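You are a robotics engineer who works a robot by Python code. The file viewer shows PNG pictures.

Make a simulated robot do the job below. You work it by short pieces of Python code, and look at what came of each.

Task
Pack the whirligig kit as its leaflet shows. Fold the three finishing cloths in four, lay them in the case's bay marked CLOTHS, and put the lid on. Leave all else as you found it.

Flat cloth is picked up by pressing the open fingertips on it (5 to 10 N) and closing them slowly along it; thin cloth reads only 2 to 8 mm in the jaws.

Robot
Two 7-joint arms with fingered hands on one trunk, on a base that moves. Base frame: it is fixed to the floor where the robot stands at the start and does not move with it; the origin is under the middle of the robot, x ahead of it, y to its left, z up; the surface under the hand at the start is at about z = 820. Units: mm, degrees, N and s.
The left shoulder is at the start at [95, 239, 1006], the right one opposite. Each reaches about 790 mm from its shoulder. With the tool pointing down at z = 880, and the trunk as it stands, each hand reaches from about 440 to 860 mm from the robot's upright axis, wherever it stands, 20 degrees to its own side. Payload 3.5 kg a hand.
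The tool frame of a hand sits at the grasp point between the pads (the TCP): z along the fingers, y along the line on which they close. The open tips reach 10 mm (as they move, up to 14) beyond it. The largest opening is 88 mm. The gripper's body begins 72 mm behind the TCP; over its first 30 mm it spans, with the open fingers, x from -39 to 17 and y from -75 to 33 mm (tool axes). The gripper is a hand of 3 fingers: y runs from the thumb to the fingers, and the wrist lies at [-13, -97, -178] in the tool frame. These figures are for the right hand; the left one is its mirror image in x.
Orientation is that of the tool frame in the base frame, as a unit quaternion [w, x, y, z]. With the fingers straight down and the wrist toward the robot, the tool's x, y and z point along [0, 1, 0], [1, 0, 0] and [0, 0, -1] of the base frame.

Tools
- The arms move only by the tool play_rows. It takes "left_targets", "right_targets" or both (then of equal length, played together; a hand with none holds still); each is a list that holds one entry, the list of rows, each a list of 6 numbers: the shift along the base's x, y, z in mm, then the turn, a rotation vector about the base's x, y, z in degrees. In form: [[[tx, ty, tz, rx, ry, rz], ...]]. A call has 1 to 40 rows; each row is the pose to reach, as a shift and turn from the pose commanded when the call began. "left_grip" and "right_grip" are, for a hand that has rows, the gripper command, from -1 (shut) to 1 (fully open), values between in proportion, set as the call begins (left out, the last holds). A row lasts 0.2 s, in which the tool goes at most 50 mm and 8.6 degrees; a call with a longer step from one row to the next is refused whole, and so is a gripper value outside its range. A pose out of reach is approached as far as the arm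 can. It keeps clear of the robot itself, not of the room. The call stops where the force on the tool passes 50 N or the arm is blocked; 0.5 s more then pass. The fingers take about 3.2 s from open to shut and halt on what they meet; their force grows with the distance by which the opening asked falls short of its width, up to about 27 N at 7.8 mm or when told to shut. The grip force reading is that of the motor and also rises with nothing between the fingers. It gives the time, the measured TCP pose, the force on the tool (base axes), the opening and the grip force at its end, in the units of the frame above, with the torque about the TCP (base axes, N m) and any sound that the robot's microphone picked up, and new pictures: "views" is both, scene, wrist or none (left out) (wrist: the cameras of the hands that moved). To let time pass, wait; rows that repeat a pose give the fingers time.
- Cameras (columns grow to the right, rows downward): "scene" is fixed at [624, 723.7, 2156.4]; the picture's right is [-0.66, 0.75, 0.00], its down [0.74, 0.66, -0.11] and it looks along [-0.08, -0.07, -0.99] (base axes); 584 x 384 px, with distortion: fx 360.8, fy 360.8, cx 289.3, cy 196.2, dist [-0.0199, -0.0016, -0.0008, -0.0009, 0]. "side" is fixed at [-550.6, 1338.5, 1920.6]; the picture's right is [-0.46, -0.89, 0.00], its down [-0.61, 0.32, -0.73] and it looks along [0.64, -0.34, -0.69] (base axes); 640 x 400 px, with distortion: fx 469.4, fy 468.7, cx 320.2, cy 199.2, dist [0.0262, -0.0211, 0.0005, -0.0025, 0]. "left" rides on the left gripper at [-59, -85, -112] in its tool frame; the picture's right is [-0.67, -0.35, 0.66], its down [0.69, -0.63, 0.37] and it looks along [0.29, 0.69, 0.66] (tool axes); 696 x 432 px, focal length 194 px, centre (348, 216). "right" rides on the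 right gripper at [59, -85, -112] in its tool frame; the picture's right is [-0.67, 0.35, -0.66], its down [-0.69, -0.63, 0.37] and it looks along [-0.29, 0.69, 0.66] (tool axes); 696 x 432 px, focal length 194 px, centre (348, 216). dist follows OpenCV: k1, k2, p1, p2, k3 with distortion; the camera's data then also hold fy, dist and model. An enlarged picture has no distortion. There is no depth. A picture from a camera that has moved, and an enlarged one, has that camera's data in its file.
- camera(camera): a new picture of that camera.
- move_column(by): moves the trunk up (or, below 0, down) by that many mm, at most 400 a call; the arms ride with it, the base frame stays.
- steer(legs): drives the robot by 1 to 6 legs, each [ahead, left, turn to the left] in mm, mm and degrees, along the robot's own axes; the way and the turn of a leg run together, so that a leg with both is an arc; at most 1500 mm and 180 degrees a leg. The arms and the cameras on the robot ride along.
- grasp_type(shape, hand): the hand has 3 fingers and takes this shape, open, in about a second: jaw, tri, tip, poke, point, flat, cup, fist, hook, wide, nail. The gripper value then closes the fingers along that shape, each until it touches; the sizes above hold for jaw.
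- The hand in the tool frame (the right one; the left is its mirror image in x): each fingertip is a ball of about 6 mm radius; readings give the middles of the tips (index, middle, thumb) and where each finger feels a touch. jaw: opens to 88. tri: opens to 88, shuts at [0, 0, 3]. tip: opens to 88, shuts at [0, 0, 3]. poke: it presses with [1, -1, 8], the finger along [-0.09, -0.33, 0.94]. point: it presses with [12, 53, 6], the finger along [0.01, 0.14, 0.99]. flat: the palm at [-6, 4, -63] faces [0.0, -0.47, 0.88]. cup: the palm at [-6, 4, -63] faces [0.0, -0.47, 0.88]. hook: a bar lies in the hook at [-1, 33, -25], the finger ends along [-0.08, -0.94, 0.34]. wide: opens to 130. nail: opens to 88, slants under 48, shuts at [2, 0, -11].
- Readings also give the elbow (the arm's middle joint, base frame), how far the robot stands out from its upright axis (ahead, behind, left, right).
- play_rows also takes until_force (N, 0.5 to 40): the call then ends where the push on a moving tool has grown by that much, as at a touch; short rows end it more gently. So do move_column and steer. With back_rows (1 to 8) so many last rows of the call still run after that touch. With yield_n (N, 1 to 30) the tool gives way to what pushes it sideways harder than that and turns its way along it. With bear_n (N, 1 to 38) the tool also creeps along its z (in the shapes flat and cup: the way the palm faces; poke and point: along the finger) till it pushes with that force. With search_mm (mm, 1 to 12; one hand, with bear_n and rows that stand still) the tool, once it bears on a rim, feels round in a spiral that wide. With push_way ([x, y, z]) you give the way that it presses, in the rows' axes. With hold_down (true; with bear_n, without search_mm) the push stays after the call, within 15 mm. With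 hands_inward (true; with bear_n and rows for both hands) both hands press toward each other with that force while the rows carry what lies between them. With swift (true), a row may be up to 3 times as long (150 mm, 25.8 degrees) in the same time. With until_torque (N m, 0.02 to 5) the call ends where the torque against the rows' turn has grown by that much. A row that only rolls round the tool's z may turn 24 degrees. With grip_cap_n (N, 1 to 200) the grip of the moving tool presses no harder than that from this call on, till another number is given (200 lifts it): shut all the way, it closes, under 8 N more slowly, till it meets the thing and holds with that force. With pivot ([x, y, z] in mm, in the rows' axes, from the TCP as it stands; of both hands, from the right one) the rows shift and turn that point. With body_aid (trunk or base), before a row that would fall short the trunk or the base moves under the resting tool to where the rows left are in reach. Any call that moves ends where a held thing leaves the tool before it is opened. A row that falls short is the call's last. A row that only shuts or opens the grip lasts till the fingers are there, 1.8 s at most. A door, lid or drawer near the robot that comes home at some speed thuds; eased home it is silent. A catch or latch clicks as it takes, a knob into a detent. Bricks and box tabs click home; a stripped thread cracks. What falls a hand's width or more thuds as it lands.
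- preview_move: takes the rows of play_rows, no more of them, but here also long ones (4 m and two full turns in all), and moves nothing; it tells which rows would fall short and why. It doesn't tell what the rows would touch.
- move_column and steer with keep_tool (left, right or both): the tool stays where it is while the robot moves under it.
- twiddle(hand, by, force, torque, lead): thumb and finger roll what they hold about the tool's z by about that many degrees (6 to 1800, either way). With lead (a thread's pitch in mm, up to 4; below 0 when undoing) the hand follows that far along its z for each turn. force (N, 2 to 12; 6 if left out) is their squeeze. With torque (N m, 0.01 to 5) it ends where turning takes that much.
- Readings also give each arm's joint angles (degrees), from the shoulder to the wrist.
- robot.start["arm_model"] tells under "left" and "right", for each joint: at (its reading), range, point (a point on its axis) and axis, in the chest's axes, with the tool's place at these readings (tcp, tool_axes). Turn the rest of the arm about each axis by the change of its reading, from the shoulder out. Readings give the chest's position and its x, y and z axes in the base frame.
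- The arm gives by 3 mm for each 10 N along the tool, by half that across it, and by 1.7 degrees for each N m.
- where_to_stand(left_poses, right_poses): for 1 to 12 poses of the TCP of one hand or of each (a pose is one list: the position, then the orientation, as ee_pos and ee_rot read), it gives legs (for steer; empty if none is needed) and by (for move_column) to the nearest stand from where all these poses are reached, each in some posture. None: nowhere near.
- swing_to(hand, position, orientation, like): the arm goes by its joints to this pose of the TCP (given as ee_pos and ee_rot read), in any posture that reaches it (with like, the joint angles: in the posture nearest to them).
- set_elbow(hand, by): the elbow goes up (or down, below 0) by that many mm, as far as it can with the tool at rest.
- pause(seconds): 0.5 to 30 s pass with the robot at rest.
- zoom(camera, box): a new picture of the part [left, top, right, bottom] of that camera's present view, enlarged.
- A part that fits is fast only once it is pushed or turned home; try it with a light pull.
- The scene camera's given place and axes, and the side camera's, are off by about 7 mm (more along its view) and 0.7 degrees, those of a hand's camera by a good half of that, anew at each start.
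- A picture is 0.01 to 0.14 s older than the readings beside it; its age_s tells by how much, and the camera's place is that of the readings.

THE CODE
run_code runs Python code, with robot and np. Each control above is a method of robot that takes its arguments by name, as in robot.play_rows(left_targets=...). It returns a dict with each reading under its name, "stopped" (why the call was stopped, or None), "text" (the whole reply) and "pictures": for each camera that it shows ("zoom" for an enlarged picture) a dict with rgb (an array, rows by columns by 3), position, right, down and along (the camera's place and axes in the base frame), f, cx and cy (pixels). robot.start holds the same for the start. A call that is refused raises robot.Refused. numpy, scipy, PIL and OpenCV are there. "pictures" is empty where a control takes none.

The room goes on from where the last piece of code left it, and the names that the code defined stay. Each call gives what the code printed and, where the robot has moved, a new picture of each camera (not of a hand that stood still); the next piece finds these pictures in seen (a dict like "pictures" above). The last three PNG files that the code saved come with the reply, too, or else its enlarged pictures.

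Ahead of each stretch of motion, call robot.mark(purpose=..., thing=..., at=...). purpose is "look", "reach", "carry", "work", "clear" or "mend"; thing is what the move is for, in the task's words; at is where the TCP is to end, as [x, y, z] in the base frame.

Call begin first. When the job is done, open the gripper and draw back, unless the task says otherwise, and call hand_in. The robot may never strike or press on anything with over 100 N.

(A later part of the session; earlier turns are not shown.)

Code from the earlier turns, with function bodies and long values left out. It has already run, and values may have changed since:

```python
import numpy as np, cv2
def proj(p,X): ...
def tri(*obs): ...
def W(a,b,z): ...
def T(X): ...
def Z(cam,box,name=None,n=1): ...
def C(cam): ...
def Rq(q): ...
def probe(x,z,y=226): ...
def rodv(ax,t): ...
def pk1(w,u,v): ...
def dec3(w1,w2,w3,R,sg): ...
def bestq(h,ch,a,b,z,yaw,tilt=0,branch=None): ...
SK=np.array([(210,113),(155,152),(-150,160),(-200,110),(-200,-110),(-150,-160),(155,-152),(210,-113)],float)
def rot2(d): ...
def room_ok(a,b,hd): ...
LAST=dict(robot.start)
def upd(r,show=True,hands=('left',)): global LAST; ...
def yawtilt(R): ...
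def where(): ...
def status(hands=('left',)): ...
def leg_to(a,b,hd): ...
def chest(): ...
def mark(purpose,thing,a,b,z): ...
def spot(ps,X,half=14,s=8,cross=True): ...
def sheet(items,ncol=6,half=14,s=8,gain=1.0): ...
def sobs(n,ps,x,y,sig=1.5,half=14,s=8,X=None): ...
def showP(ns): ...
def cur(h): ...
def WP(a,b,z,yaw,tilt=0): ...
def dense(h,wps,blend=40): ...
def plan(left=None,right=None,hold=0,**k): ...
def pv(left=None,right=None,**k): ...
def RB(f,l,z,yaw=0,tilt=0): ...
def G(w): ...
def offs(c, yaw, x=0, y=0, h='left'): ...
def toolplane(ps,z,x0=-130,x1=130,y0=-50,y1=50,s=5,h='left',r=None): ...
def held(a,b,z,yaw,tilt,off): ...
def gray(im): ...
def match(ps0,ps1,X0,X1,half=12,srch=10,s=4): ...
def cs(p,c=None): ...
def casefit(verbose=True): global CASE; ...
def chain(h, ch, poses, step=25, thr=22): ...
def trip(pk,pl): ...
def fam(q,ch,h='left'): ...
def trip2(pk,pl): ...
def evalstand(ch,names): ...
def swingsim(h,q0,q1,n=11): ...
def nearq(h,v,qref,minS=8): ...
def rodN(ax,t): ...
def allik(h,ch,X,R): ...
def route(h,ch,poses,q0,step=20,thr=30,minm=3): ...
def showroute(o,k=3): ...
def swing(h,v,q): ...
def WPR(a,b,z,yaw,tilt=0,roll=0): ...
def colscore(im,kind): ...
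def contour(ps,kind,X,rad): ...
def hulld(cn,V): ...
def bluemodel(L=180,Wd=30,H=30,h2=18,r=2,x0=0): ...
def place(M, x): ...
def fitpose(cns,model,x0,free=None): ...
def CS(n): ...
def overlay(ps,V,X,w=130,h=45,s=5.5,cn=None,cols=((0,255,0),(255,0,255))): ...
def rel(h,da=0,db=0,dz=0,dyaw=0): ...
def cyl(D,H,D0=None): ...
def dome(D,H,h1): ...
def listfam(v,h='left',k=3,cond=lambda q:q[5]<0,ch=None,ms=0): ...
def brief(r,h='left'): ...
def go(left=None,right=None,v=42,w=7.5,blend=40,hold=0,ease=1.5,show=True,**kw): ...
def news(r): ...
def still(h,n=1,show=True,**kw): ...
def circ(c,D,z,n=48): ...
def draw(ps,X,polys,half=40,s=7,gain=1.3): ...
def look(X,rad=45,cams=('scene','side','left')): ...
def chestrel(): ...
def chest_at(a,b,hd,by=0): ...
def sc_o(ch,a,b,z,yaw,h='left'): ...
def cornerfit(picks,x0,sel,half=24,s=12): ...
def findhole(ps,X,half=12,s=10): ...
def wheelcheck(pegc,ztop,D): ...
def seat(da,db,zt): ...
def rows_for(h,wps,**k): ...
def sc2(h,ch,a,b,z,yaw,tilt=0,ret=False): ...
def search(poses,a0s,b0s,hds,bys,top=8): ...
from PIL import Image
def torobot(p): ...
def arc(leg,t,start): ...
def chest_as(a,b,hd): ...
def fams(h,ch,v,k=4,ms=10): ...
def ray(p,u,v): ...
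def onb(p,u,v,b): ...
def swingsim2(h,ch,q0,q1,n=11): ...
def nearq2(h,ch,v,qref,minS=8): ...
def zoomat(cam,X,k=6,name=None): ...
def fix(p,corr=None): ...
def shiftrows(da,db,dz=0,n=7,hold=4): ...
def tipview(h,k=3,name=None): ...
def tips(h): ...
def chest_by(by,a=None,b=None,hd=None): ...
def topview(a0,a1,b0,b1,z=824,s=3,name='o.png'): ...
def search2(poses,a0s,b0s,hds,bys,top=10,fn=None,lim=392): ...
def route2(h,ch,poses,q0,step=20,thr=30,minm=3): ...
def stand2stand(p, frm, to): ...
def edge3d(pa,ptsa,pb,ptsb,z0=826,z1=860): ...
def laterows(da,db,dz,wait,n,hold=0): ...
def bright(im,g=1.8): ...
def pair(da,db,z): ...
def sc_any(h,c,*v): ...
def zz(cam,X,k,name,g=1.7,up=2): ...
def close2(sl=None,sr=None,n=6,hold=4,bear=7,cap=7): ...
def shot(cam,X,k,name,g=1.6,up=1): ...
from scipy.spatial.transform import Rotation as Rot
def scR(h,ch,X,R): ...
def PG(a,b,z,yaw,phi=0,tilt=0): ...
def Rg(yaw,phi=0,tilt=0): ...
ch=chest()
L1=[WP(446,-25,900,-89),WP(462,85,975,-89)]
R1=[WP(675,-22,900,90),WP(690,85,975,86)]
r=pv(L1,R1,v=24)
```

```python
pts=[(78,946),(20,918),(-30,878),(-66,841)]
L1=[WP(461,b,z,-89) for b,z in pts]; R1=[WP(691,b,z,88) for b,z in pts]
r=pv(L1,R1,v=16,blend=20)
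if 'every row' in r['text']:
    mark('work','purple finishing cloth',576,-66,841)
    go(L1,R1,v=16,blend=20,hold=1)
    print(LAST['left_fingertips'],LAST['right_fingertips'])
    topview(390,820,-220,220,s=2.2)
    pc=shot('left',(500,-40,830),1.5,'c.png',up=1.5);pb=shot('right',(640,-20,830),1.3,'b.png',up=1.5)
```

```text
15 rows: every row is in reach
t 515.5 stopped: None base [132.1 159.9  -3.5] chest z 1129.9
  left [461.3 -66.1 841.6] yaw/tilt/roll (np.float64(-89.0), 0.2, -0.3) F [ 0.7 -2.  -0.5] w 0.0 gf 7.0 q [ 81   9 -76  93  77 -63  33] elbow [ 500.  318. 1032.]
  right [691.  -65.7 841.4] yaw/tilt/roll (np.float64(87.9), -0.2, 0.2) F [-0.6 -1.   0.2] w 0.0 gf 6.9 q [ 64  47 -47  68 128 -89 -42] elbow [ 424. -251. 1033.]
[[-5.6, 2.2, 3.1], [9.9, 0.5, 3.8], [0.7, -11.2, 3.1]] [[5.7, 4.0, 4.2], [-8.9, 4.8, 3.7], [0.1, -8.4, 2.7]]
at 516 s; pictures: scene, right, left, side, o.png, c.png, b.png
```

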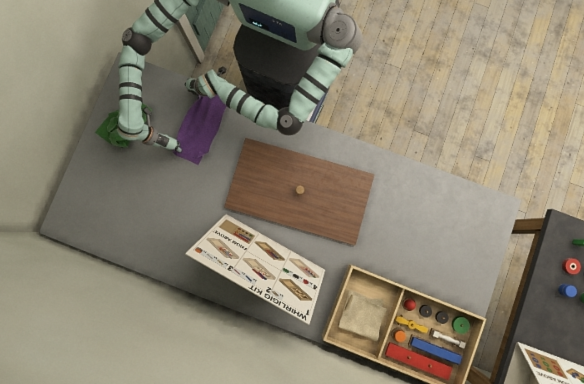

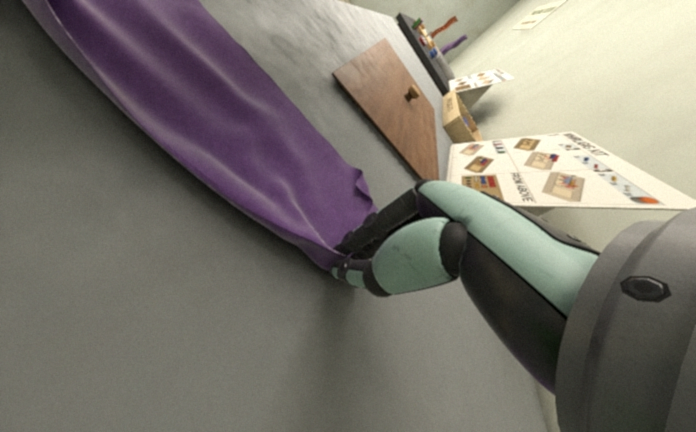

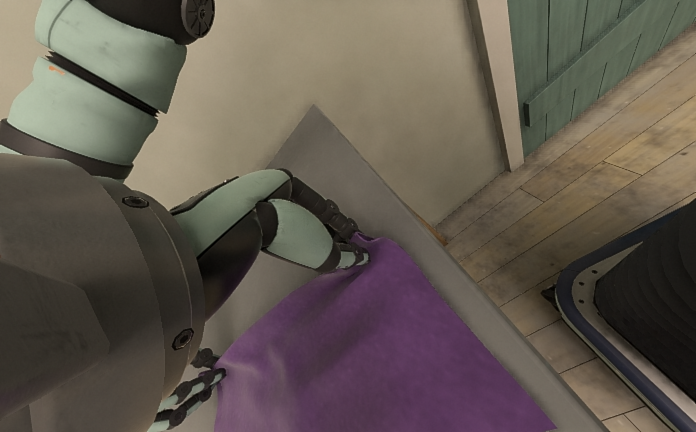

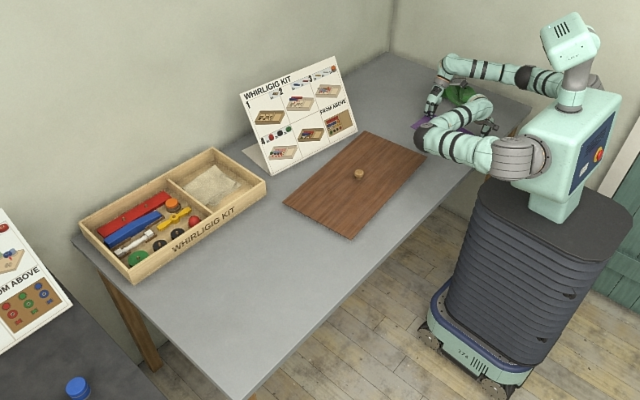

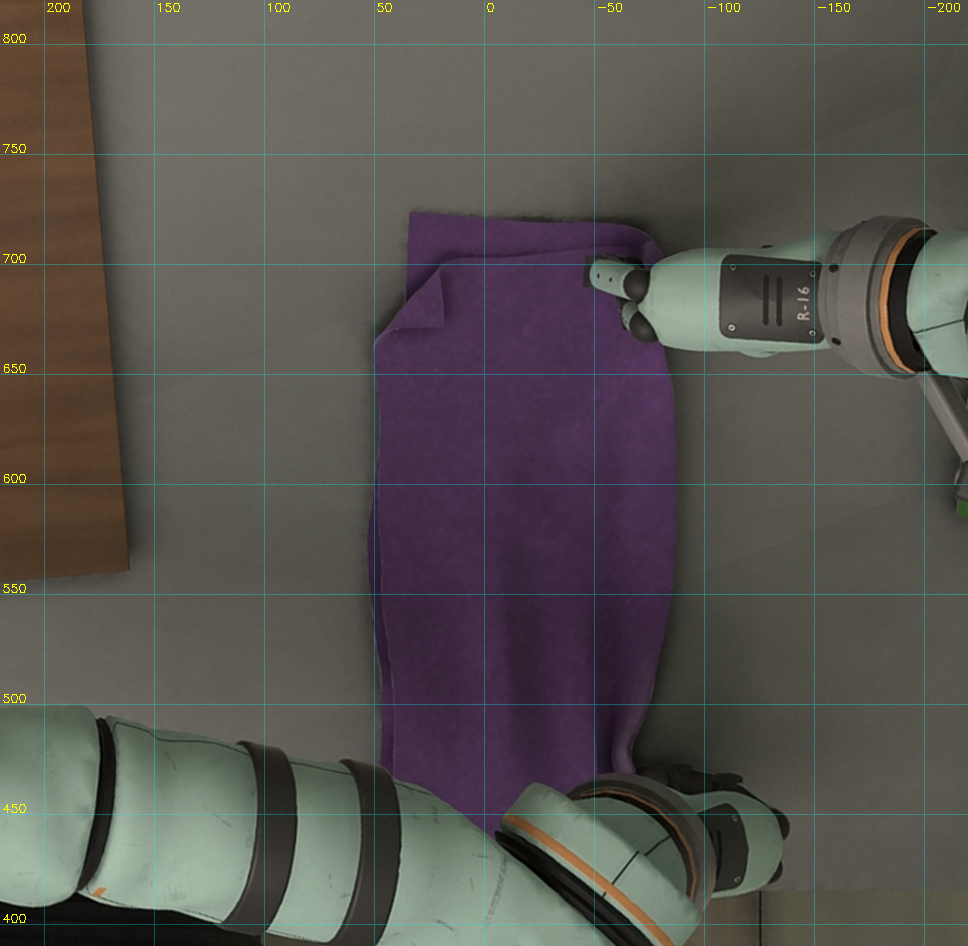

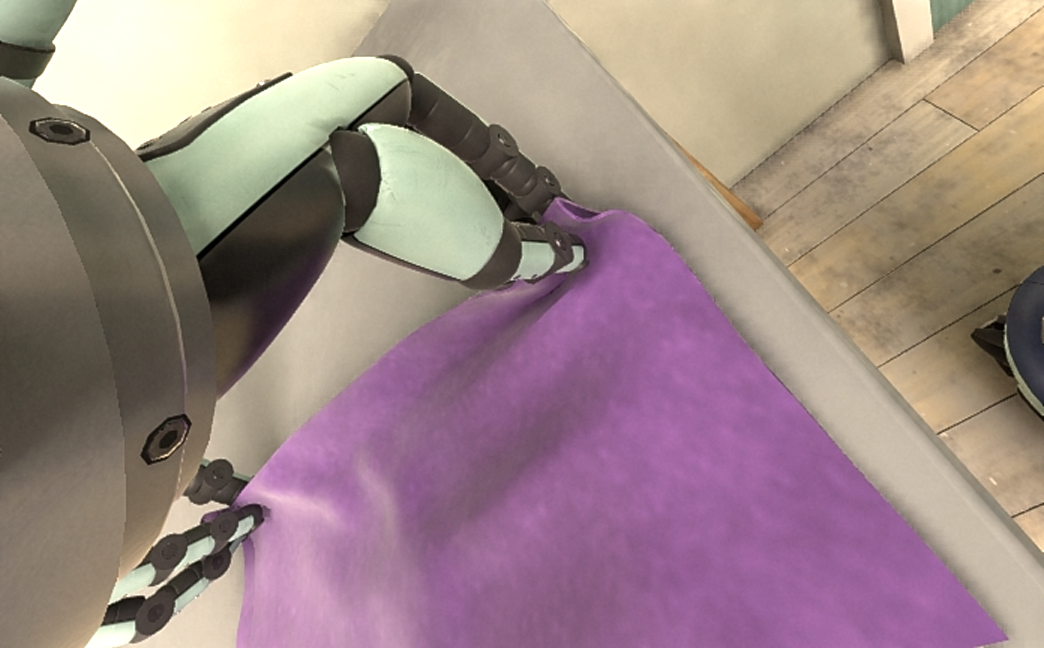

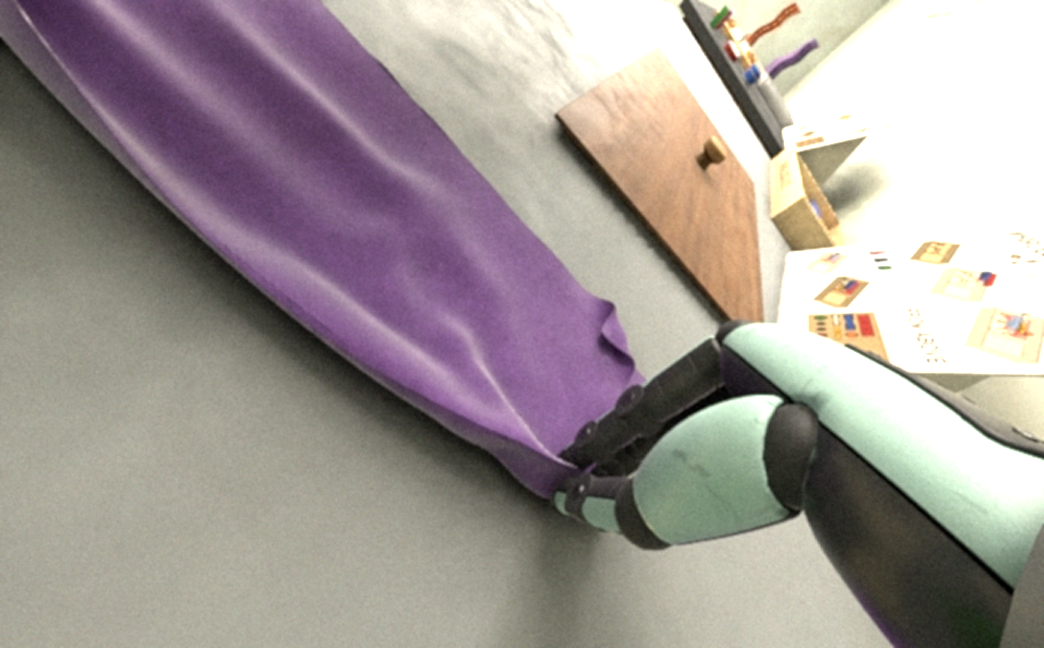

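```python
mark('clear','purple finishing cloth',576,-72,885)
r=robot.play_rows(left_targets=laterows(0,-6,40,2,5),right_targets=laterows(0,-6,40,2,5),left_grip=G(42),right_grip=G(42)); upd(r,True,['left','right'])
topview(390,820,-220,220,s=2.2)
pc=shot('left',(500,-40,830),1.5,'c.png',up=1.5);pb=shot('right',(640,-20,830),1.3,'b.png',up=1.5)
```

```text
t 518.2 stopped: None base [132.1 159.9  -3.5] chest z 1130.2
  left [461.1 -72.3 881.4] yaw/tilt/roll (np.float64(-89.0), 0.2, -0.3) F [ 1.1 -0.2 -1.2] w 40.6 gf 0.1 q [ 86  10 -73  94  82 -66  35] elbow [ 507.  311. 1059.]
  right [691.1 -71.9 881.6] yaw/tilt/roll (np.float64(88.0), -0.2, 0.2) F [-0.6 -2.7 -0.4] w 41.4 gf 0.1 q [ 67  50 -48  70 132 -92 -39] elbow [ 425. -262. 1056.]
at 518 s; pictures: scene, right, left, side, o.png, c.png, b.png
```

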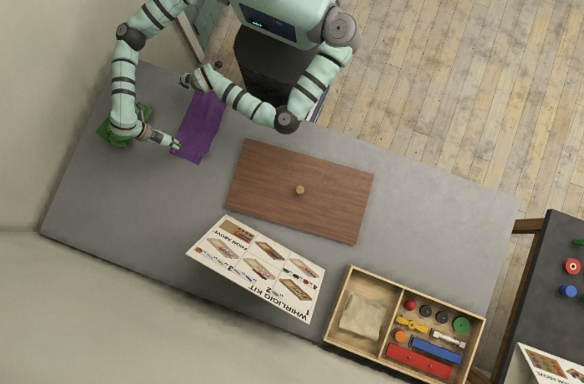

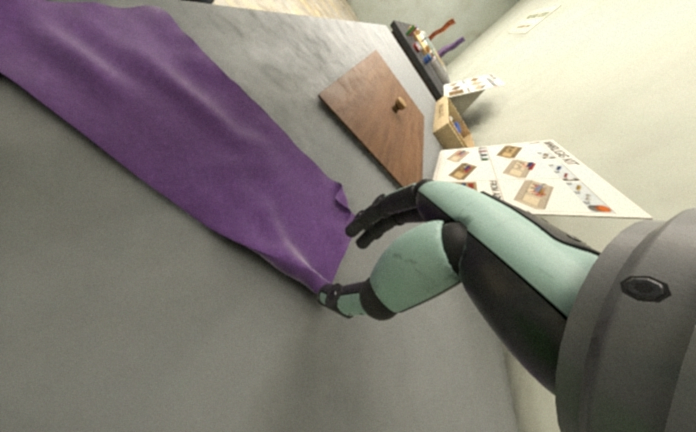

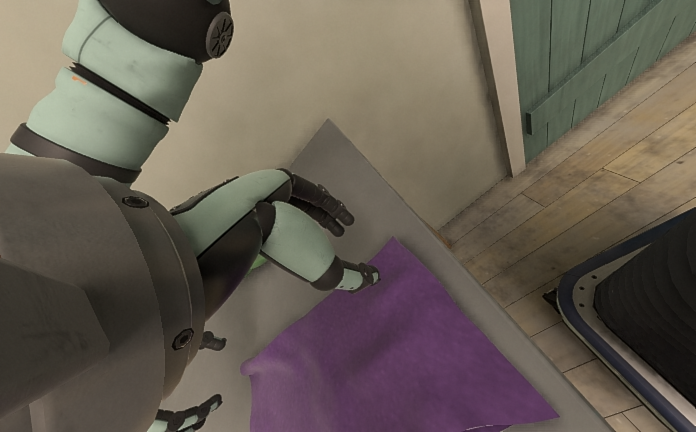

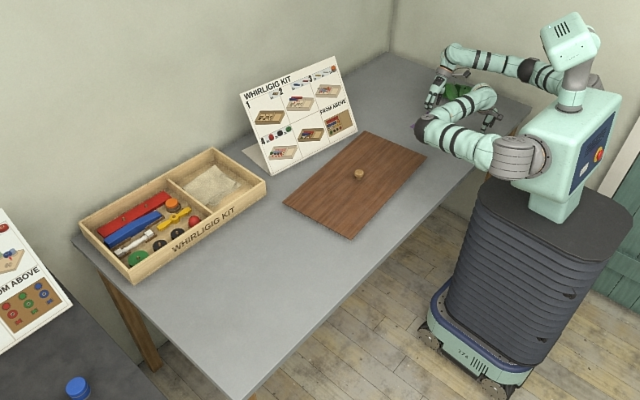

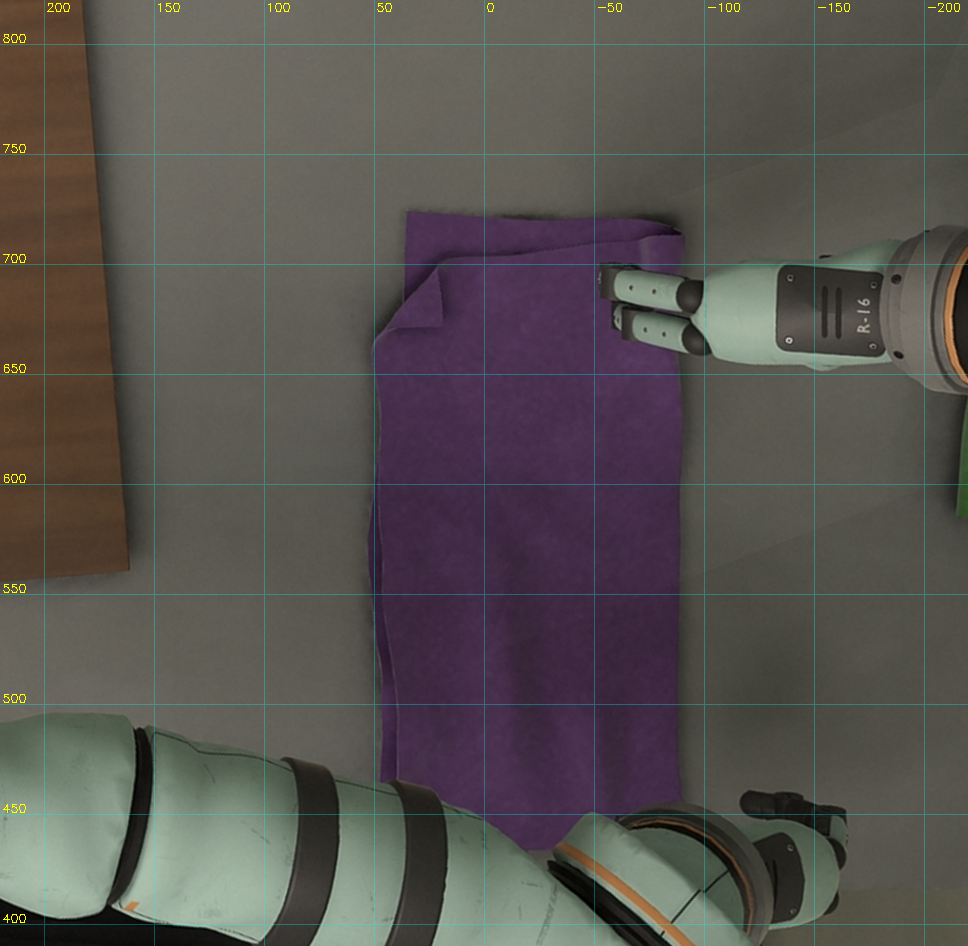

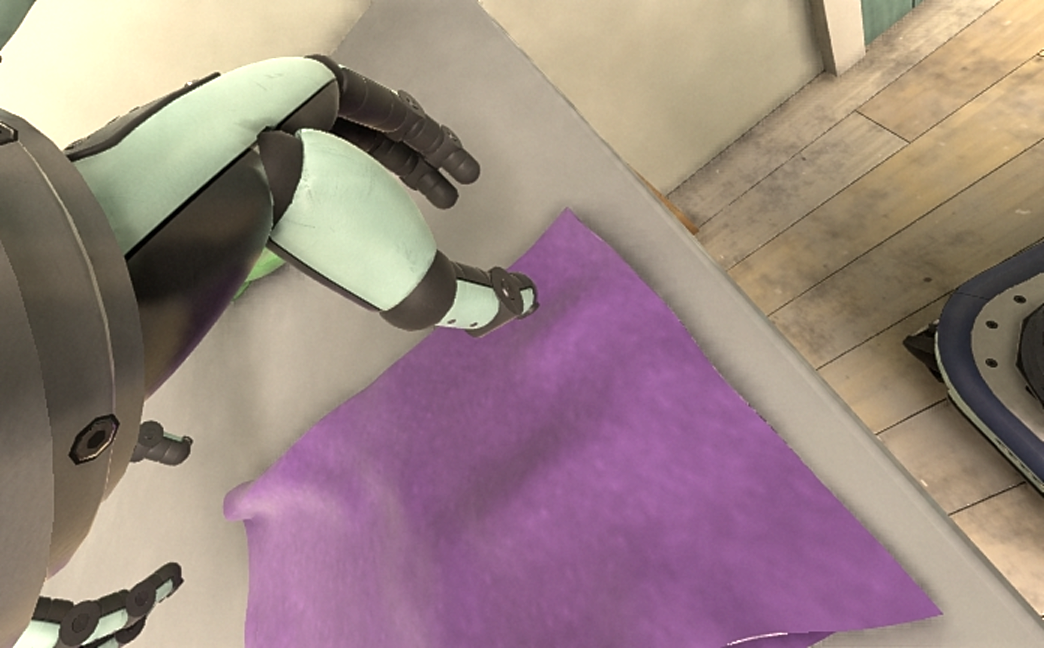

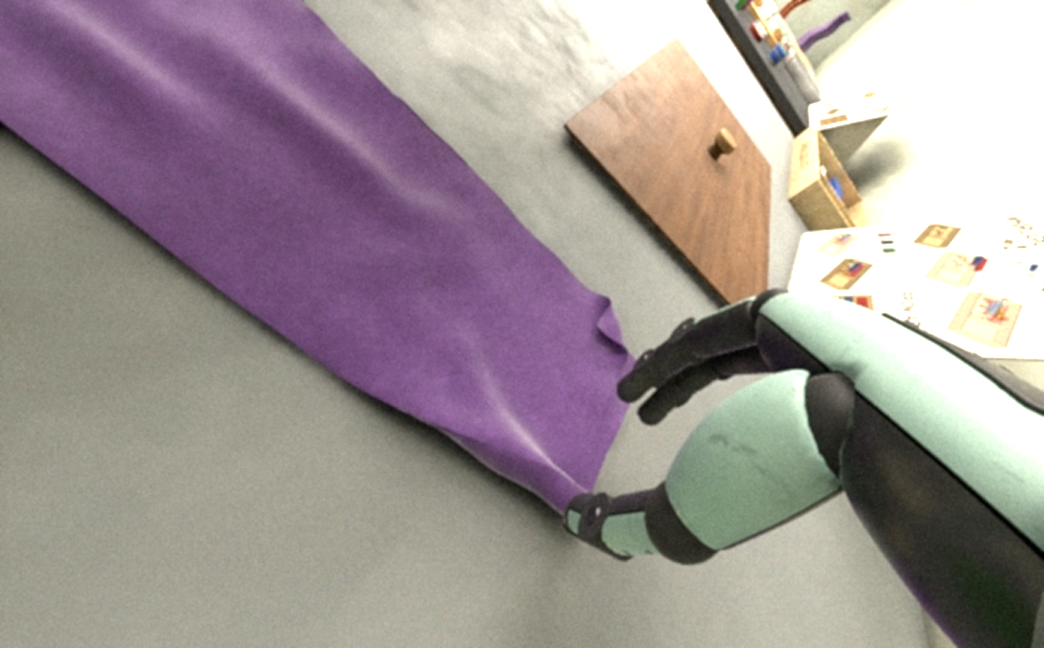

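```python
pb=shot('right',(680,30,828),6,'b.png',up=1.5,g=1.9); ps=shot('scene',(680,30,828),6,'s.png',up=2,g=1.9); pa=shot('side',(680,30,828),6,'a.png',up=1.5)
print(np.array(proj(pb,W(672,19,824.)))*1.5, np.array(proj(ps,W(672,19,824.)))*2)
```

```text
[435.2 346.5] [564.4 352.5]
at 518 s; pictures: b.png, s.png, a.png
```

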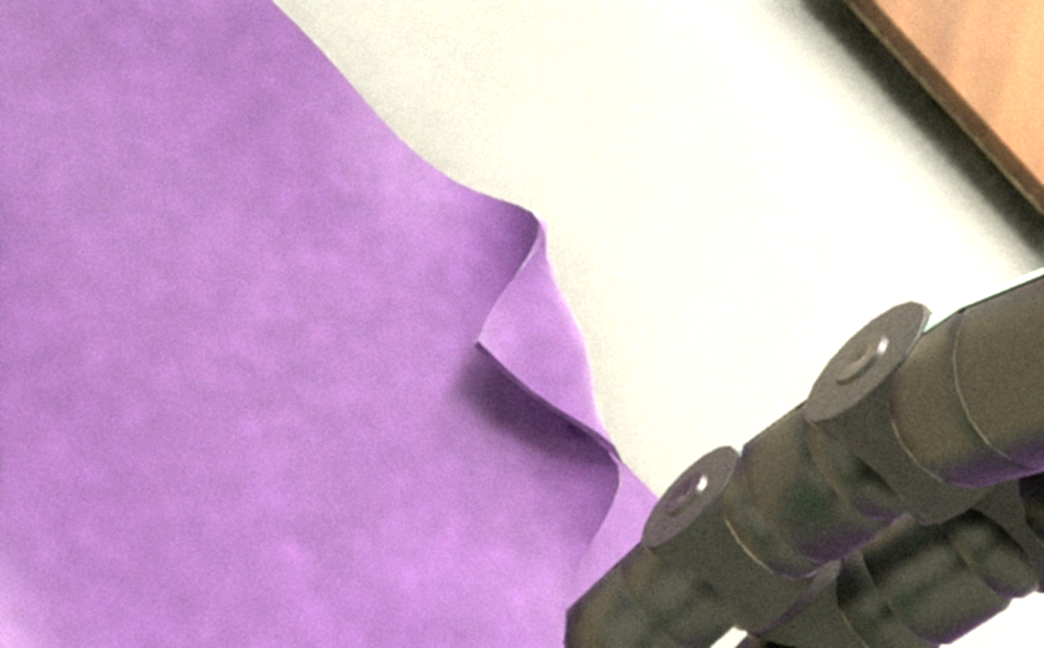

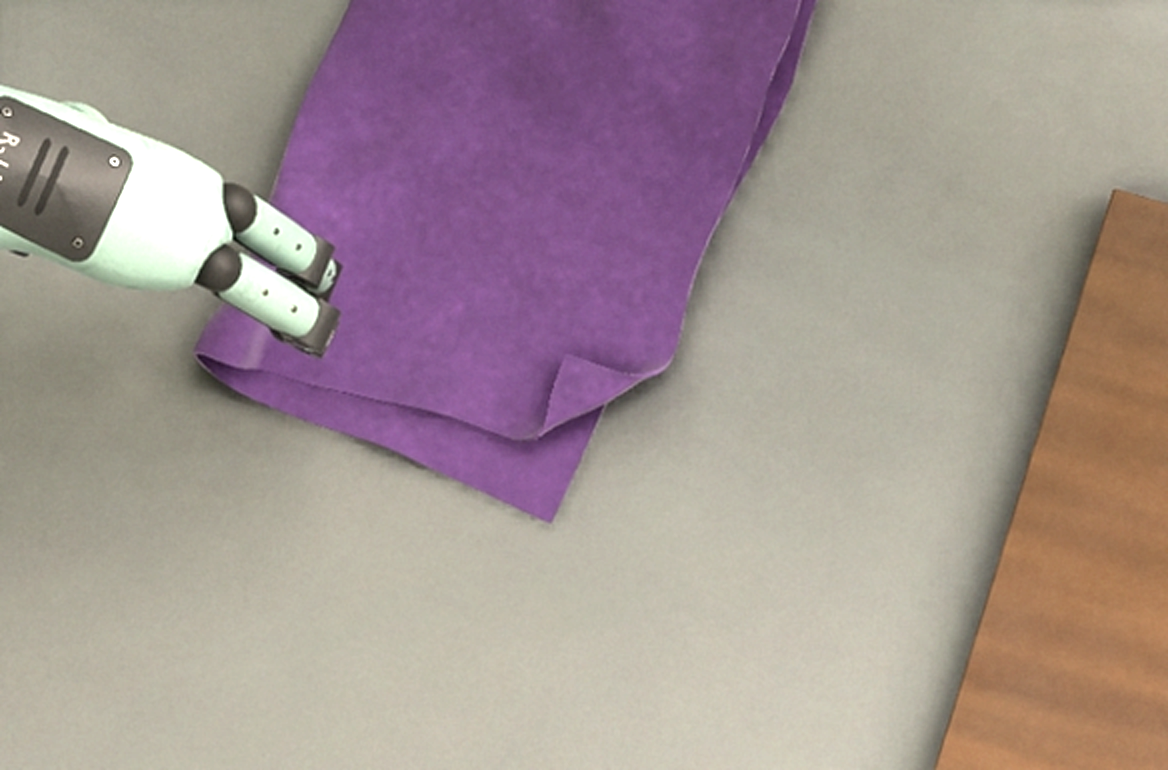

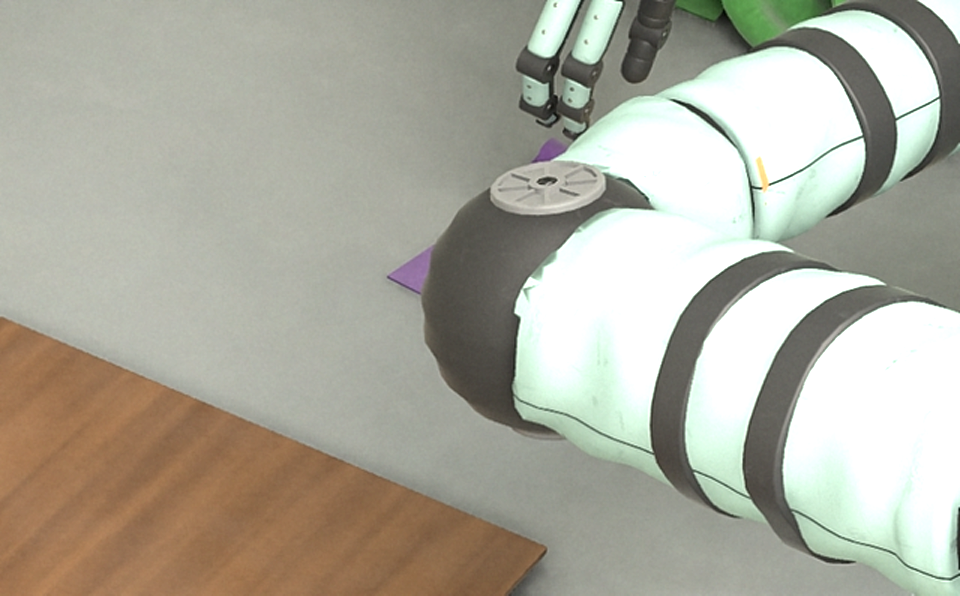

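```python
X,e=tri((pb,477/1.5,344/1.5),(ps,565/2,354/2)); print('tip',T(X),e)
X,e=tri((pb,538/1.5,218/1.5),(ps,668/2,366/2)); print('crease near',T(X),e)
X,e=tri((pb,616/1.5,458/1.5),(ps,540/2,436/2)); print('crease far',T(X),e)
ch=chest()
for yl in (-10,-25,-35): print('L',yl,scR('left',ch,(577,27,830),Rg(yl)),scR('left',ch,(577,27,980),Rg(yl)))
for yr in (10,25,35): print('R',yr,scR('right',ch,(577,-67,830),Rg(yr)),scR('right',ch,(577,-67,980),Rg(yr)))
c2=chest_by(-110,208,793,0)
for v in [(860,840,1030,-25,15),(930,840,930,-25,20),(1025,840,870,-25,22),(1045,840,870,-25,25),(1060,840,870,-25,30)]:
    print(v,scR('left',c2,v[:3],Rg(v[3],0,v[4])),scR('right',c2,(v[0],746,v[2]),Rg(-v[3],0,v[4])))
```

```text
tip [674.2  20.5 828.7] [1.3, 1.3]
crease near [669.1  51.2 827.4] [4.4, 4.4]
crease far [700.7  23.4 828.9] [0.6, 0.6]
L -10 (39, array([ 93.,  16., -91.,  96.,  71., -94., 132.]), array([ 521.,  327., 1097.])) (43, array([124.,  24., -96., 102.,  96., -82., 129.]), array([ 498.,  321., 1269.]))
L -25 (43, array([ 92.,  20., -91.,  99.,  64., -81., 114.]), array([ 525.,  350., 1099.])) (51, array([116.,  28., -90., 105.,  88., -79., 112.]), array([ 514.,  354., 1239.]))
L -35 (46, array([ 92.,  23., -91.,  99.,  62., -72., 101.]), array([ 527.,  364., 1100.])) (54, array([116.,  31., -91., 106.,  86., -70.,  99.]), array([ 515.,  368., 1240.]))
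R 10 (37, array([ 33.,  54., -34., 126.,  60., -90.,  73.]), array([ 303., -315.,  962.])) (26, array([  44.,   43.,  -11.,  131.,   98., -137.,   89.]), array([ 366., -272.,  963.]))
R 25 (42, array([ 34.,  60., -35., 123.,  66., -76.,  52.]), array([ 301., -330.,  985.])) (31, array([  42.,   42.,   -6.,  128.,  101., -131.,   68.]), array([ 359., -269.,  953.]))
R 35 (47, array([ 33.,  60., -34., 120.,  73., -72.,  36.]), array([ 299., -333.,  987.])) (37, array([  42.,   47.,   -7.,  126.,  104., -119.,   54.]), array([ 353., -290.,  972.]))
(860, 840, 1030, -25, 15) (67, array([102.,  48., -40.,  95.,  89., -97.,  67.]), array([ 629., 1131., 1029.])) (66, array([102.,  46., -41.,  94.,  88., -98.,  68.]), array([ 632.,  455., 1026.]))
(930, 840, 930, -25, 20) (68, array([102.,  51., -63.,  87.,  72., -61.,  60.]), array([ 625., 1141., 1022.])) (68, array([102.,  49., -63.,  86.,  71., -62.,  61.]), array([ 628.,  443., 1020.]))
(1025, 840, 870, -25, 22) (42, array([111.,  38., -90.,  53.,  86., -29.,  37.]), array([ 646., 1067., 1035.])) (40, array([111.,  37., -90.,  52.,  86., -30.,  37.]), array([ 646.,  518., 1032.]))
(1045, 840, 870, -25, 25) (30, array([110.,  34., -90.,  45.,  91., -24.,  27.]), array([ 648., 1049., 1025.])) (28, array([110.,  33., -90.,  43.,  91., -25.,  28.]), array([ 649.,  536., 1023.]))
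(1060, 840, 870, -25, 30) (23, array([109.,  32., -91.,  40.,  90., -17.,  24.]), array([ 649., 1042., 1014.])) (21, array([109.,  31., -90.,  39.,  90., -17.,  24.]), array([ 649.,  544., 1012.]))
at 518 s; pictures: none, as the robot has not moved
```

```python
L1=[WP(500,30,900,-65),WP(545,130,895,-35)]
R1=[WP(660,-25,875,58,1),WP(647,-3.3,858,45,2),WP(647,-3.3,834,45,2)]
r=pv(L1,R1,v=36,blend=15)
if 'every row' in r['text']:
    mark('reach','purple finishing cloth',647,-3,833)
    go(L1,R1,v=36,blend=15,right_grip=G(22))
    still('right',2,bear_n=4)
    print(tips('right'))
    pb=shot('right',(670,20,828),3,'b.png',up=1.5,g=1.9)
```

```text
9 rows: every row is in reach
t 520.4 stopped: None base [132.1 159.9  -3.5] chest z 1130.2
  left [545.5 131.3 894.6] yaw/tilt/roll (np.float64(-35.0), -0.1, 0.4) F [-0.9 -1.5 -1.4] w 40.6 gf 0.1 q [ 80  42 -74 126  70 -92 100] elbow [ 508.  481. 1084.]
  right [646.3  -2.8 833.9] yaw/tilt/roll (np.float64(45.1), 1.9, -0.2) F [-1.  -1.2 -0.7] w 22.4 gf 0.1 q [ 56  56 -54 105  79 -59  25] elbow [ 384. -294. 1028.]
t 521.1 stopped: None base [132.1 159.9  -3.5] chest z 1130.2
  right [646.   -2.6 831.5] yaw/tilt/roll (np.float64(45.2), 1.9, -0.2) F [-0.6 -1.7  0.7] w 22.4 gf 0.1 q [ 56  56 -54 104  79 -58  25] elbow [ 383. -294. 1026.]
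[[654.4  13.2 829.4]
 [664.5   3.1 828.1]
 [634.6 -14.8 828.6]]
at 521 s; pictures: scene, right, left, side, b.png
```

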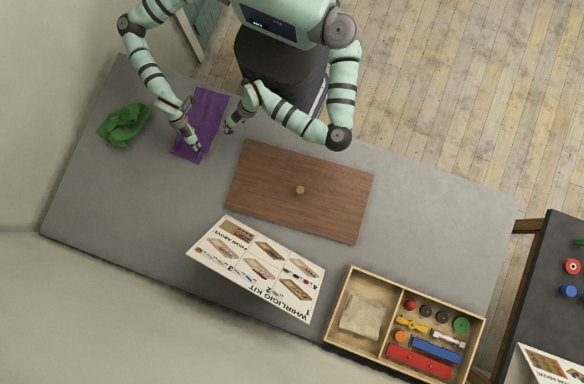

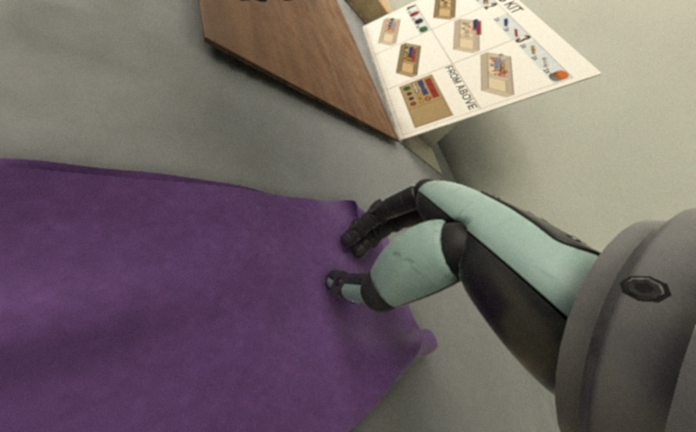

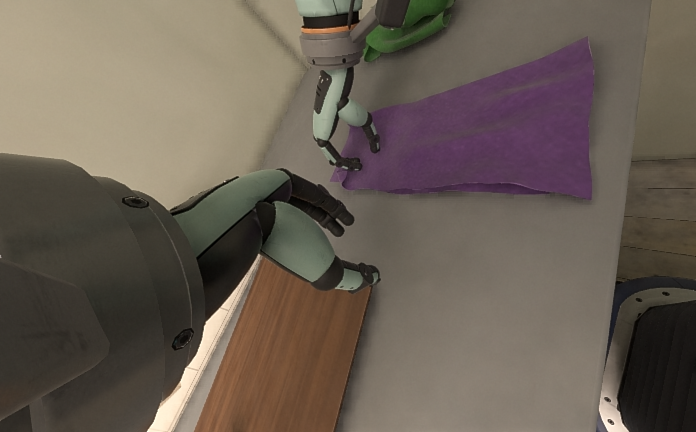

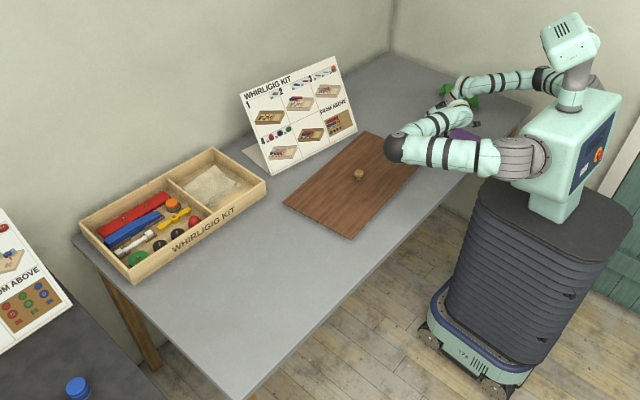

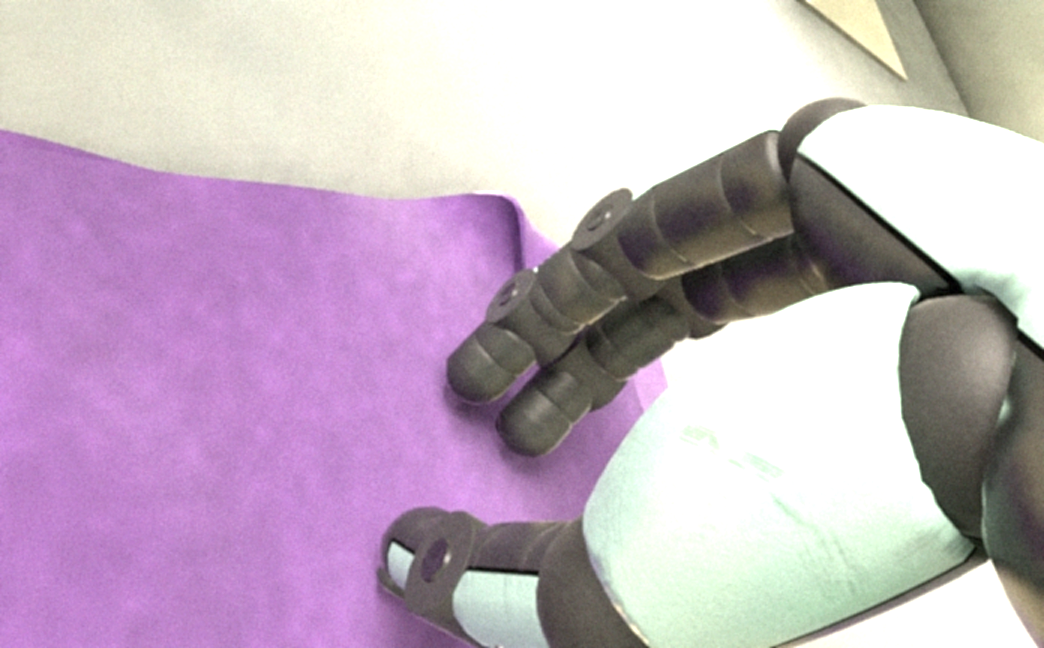

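```python
mark('work','purple finishing cloth',667,18,832)
n=11; d=W(21,21,0.); ax=cur('right')[1].apply([1,0,0])
sg=np.sign((Rot.from_rotvec(ax*0.02).apply(cur('right')[1].apply([0,30,0]))-cur('right')[1].apply([0,30,0]))[2])
rows=[[*(d*(i+1)/n),*(ax*sg*1.5*min(1,(i+1)/3))] for i in range(n)]
r=robot.play_rows(right_targets=[[[float(x) for x in q] for q in rows]],right_grip=G(81),bear_n=4); upd(r,True,['right']); print(tips('right'))
pb=shot('right',(690,35,828),3,'b.png',up=1.5,g=1.9); pc=shot('left',(690,35,828),5,'c.png',up=1.5); ps=shot('scene',(680,30,828),6,'s.png',up=1.5,g=1.9)
```

```text
t 523.8 stopped: None base [132.1 159.9  -3.5] chest z 1130.3
  right [666.4  18.4 832.4] yaw/tilt/roll (np.float64(44.9), 3.0, -0.3) F [-3.  -2.7  4.7] w 79.8 gf 0.0 q [ 58  51 -55 100  78 -58  25] elbow [ 400. -273. 1020.]
[[696.4  55.1 831.8]
 [705.8  44.5 830.7]
 [634.2 -13.3 827.2]]
at 524 s; pictures: scene, right, side, b.png, c.png, s.png
```

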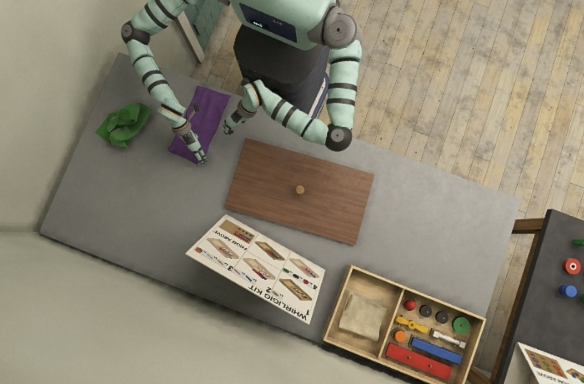

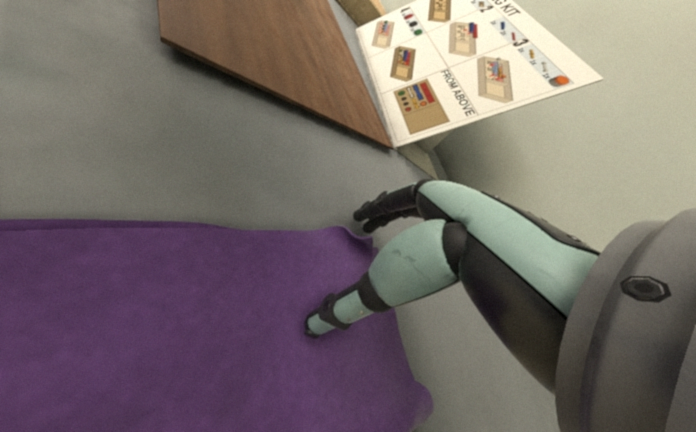

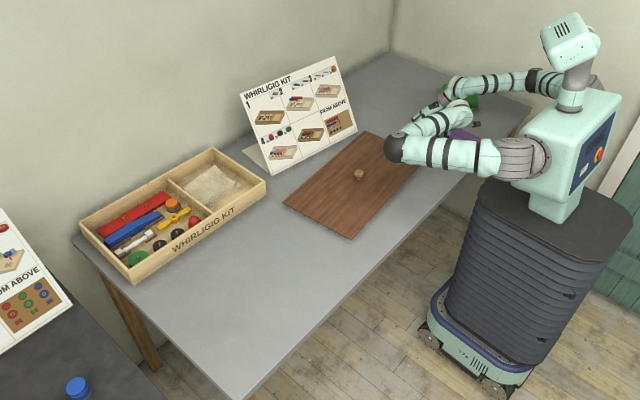

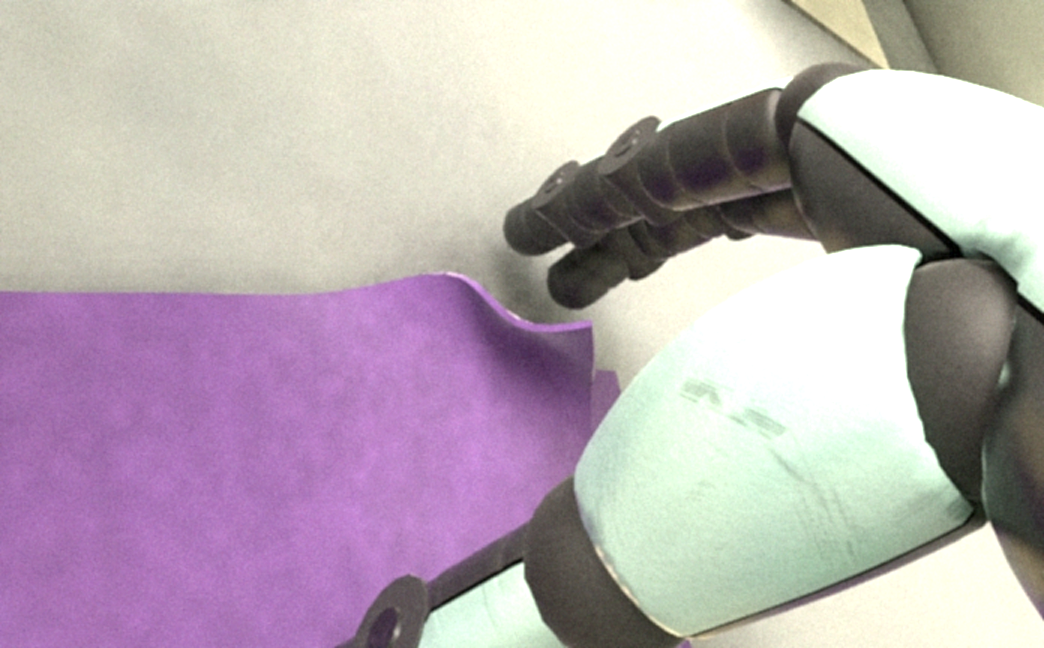

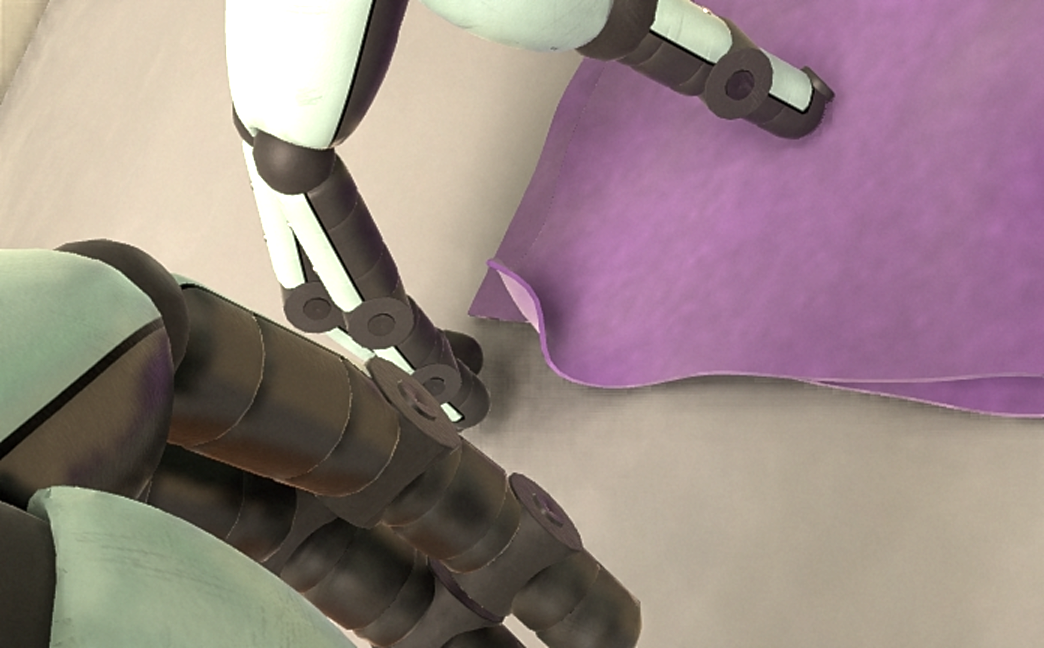

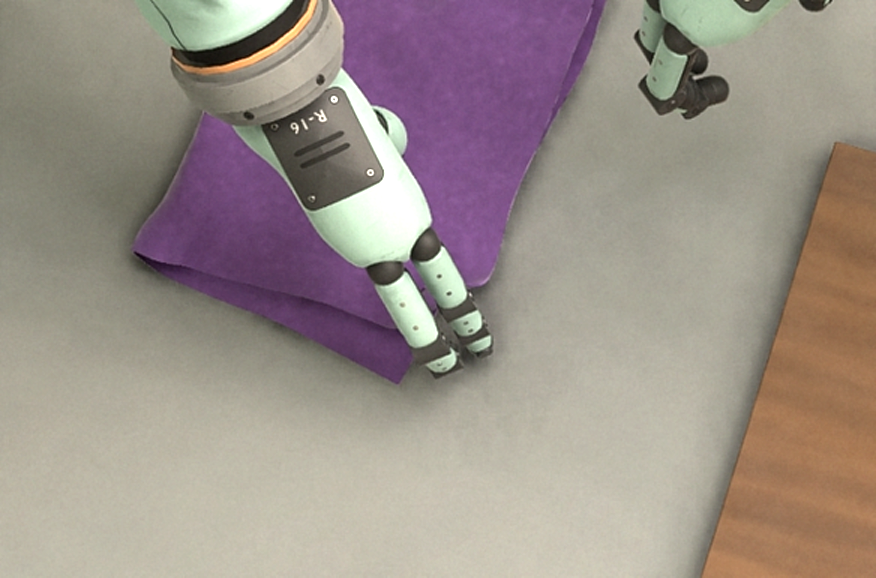

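```python
for by in (-110,-60,0):
    c2=chest_by(by,208,793,0); print('by',by)
    for v in [(1100,965,35),(1100,965,45),(1110,965,55),(1040,930,30),(1000,890,20),(960,858,10),(960,858,0)]:
        print('  ',v,scR('left',c2,(v[0],840,v[1]),Rg(-25,0,v[2])),(scR('right',c2,(v[0],746,v[1]),Rg(25,0,v[2])) or [None])[0])
print(SK)
```

```text
by -110
   (1100, 965, 35) None None
   (1100, 965, 45) None None
   (1110, 965, 55) None None
   (1040, 930, 30) (42, array([114.,  40., -90.,  53.,  81., -24.,  39.]), array([ 642., 1071., 1054.])) 40
   (1000, 890, 20) (56, array([113.,  43., -89.,  62.,  83., -35.,  45.]), array([ 639., 1087., 1053.])) 55
   (960, 858, 10) (64, array([104.,  42., -72.,  68.,  83., -56.,  47.]), array([ 639., 1099., 1014.])) 64
   (960, 858, 0) (45, array([114.,  37., -88.,  55., 107., -58.,  37.]), array([ 644., 1059., 1054.])) 44
by -60
   (1100, 965, 35) None None
   (1100, 965, 45) None None
   (1110, 965, 55) None None
   (1040, 930, 30) (14, array([104.,  28., -91.,  35., 102., -17.,  12.]), array([ 623., 1028., 1072.])) 12
   (1000, 890, 20) (35, array([103.,  33., -91.,  48.,  88., -27.,  33.]), array([ 622., 1055., 1075.])) 33
   (960, 858, 10) (46, array([103.,  35., -91.,  56.,  90., -38.,  39.]), array([ 620., 1066., 1076.])) 45
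   (960, 858, 0) (20, array([105.,  27., -90.,  39., 112., -52.,  24.]), array([ 623., 1021., 1074.])) 18
by 0
   (1100, 965, 35) None None
   (1100, 965, 45) None None
   (1110, 965, 55) None None
   (1040, 930, 30) None None
   (1000, 890, 20) None None
   (960, 858, 10) (-8, array([ 90.,  15., -88.,  20., 113., -33.,   3.]), array([ 583.,  984., 1082.])) None
   (960, 858, 0) None None
[[ 210.  113.]
 [ 155.  152.]
 [-150.  160.]
 [-200.  110.]
 [-200. -110.]
 [-150. -160.]
 [ 155. -152.]
 [ 210. -113.]]
at 524 s; pictures: none, as the robot has not moved
```

```python
def scA(h,ch,X,R):
    Q,S,E=allik(h,ch,W(*[float(x) for x in X]),R)
    if len(Q)==0: return None
    i=S.argmax(); return round(S[i]),Q[i].round(),T(E[i]).round()
for by in (-110,-150,-190):
    c2=chest_by(by,208,793,0); print('by',by,T(c2[0]))
    for a in (1060,1075,1090,1105):
        print('  ',a,[(t,(scA('left',c2,(a,840,960),Rg(-20,0,t)) or [None])[0]) for t in (25,35,45,55)],scA('left',c2,(a,840,960),Rg(-20,0,40)))
```

```text
by -110 [ 285.1  791.5 1006.5]
   1060 [(25, 11), (35, 35), (45, 47), (55, 51)] (42, array([114.,  39., -89.,  53.,  46., -22.,  73.]), array([ 643., 1067., 1053.]))
   1075 [(25, None), (35, 19), (45, 34), (55, 40)] (28, array([114.,  35., -90.,  44.,  57., -17.,  60.]), array([ 646., 1046., 1047.]))
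   1090 [(25, None), (35, -10), (45, 18), (55, 26)] (10, array([114.,  29., -90.,  31.,  81., -14.,  33.]), array([ 648., 1016., 1038.]))
   1105 [(25, None), (35, None), (45, None), (55, 5)] None
by -150 [304.6 791.5 958.9]
   1060 [(25, 26), (35, 47), (45, 55), (55, 55)] (53, array([115.,  43., -71.,  60.,  54., -35.,  59.]), array([ 659., 1088.,  998.]))
   1075 [(25, 5), (35, 34), (45, 48), (55, 55)] (42, array([122.,  41., -89.,  53.,  60., -25.,  61.]), array([ 658., 1068., 1027.]))
   1090 [(25, None), (35, 19), (45, 36), (55, 44)] (29, array([122.,  37., -89.,  44.,  70., -22.,  49.]), array([ 662., 1048., 1022.]))
   1105 [(25, None), (35, -12), (45, 21), (55, 31)] (11, array([122.,  32., -89.,  32.,  89., -19.,  28.]), array([ 664., 1019., 1014.]))
by -190 [323.5 791.5 910. ]
   1060 [(25, 31), (35, 46), (45, 44), (55, 44)] (45, array([125.,  48., -75.,  65.,  61., -39.,  60.]), array([ 670., 1097.,  981.]))
   1075 [(25, 15), (35, 41), (45, 44), (55, 44)] (44, array([126.,  45., -76.,  58.,  65., -36.,  54.]), array([ 673., 1082.,  981.]))
   1090 [(25, None), (35, 28), (45, 44), (55, 44)] (38, array([131.,  42., -88.,  51.,  73., -28.,  50.]), array([ 672., 1062.,  998.]))
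   1105 [(25, None), (35, 10), (45, 33), (55, 44)] (24, array([131.,  38., -88.,  41.,  84., -26.,  37.]), array([ 676., 1040.,  993.]))
at 524 s; pictures: none, as the robot has not moved
```

```python
R1=[WP(660,10,868,43,2),WP(577,-67,868,28),WP(577,-67,834,28)]
L1=[WP(555,110,892,-33),WP(577,27,868,-28),WP(577,27,834,-28)]
a_=plan(L1,R1,v=26,blend=15); l=np.array(a_['left_targets'][0])[:,:3]+cur('left')[0]; r_=np.array(a_['right_targets'][0])[:,:3]+cur('right')[0]
print(np.c_[T(l),T(r_)].round())
r=pv(L1,R1,v=26,blend=15)
```

```text
[[548. 125. 894. 665.  17. 840.]
 [555. 108. 891. 660.  11. 861.]
 [560.  91. 887. 645.  -4. 868.]
 [565.  74. 882. 629. -19. 868.]
 [569.  57. 877. 612. -35. 868.]
 [574.  39. 871. 595. -50. 868.]
 [577.  28. 859. 579. -65. 864.]
 [577.  27. 840. 577. -67. 842.]
 [577.  27. 834. 577. -67. 834.]]
9 rows: every row is in reach
at 524 s; pictures: scene, side
```

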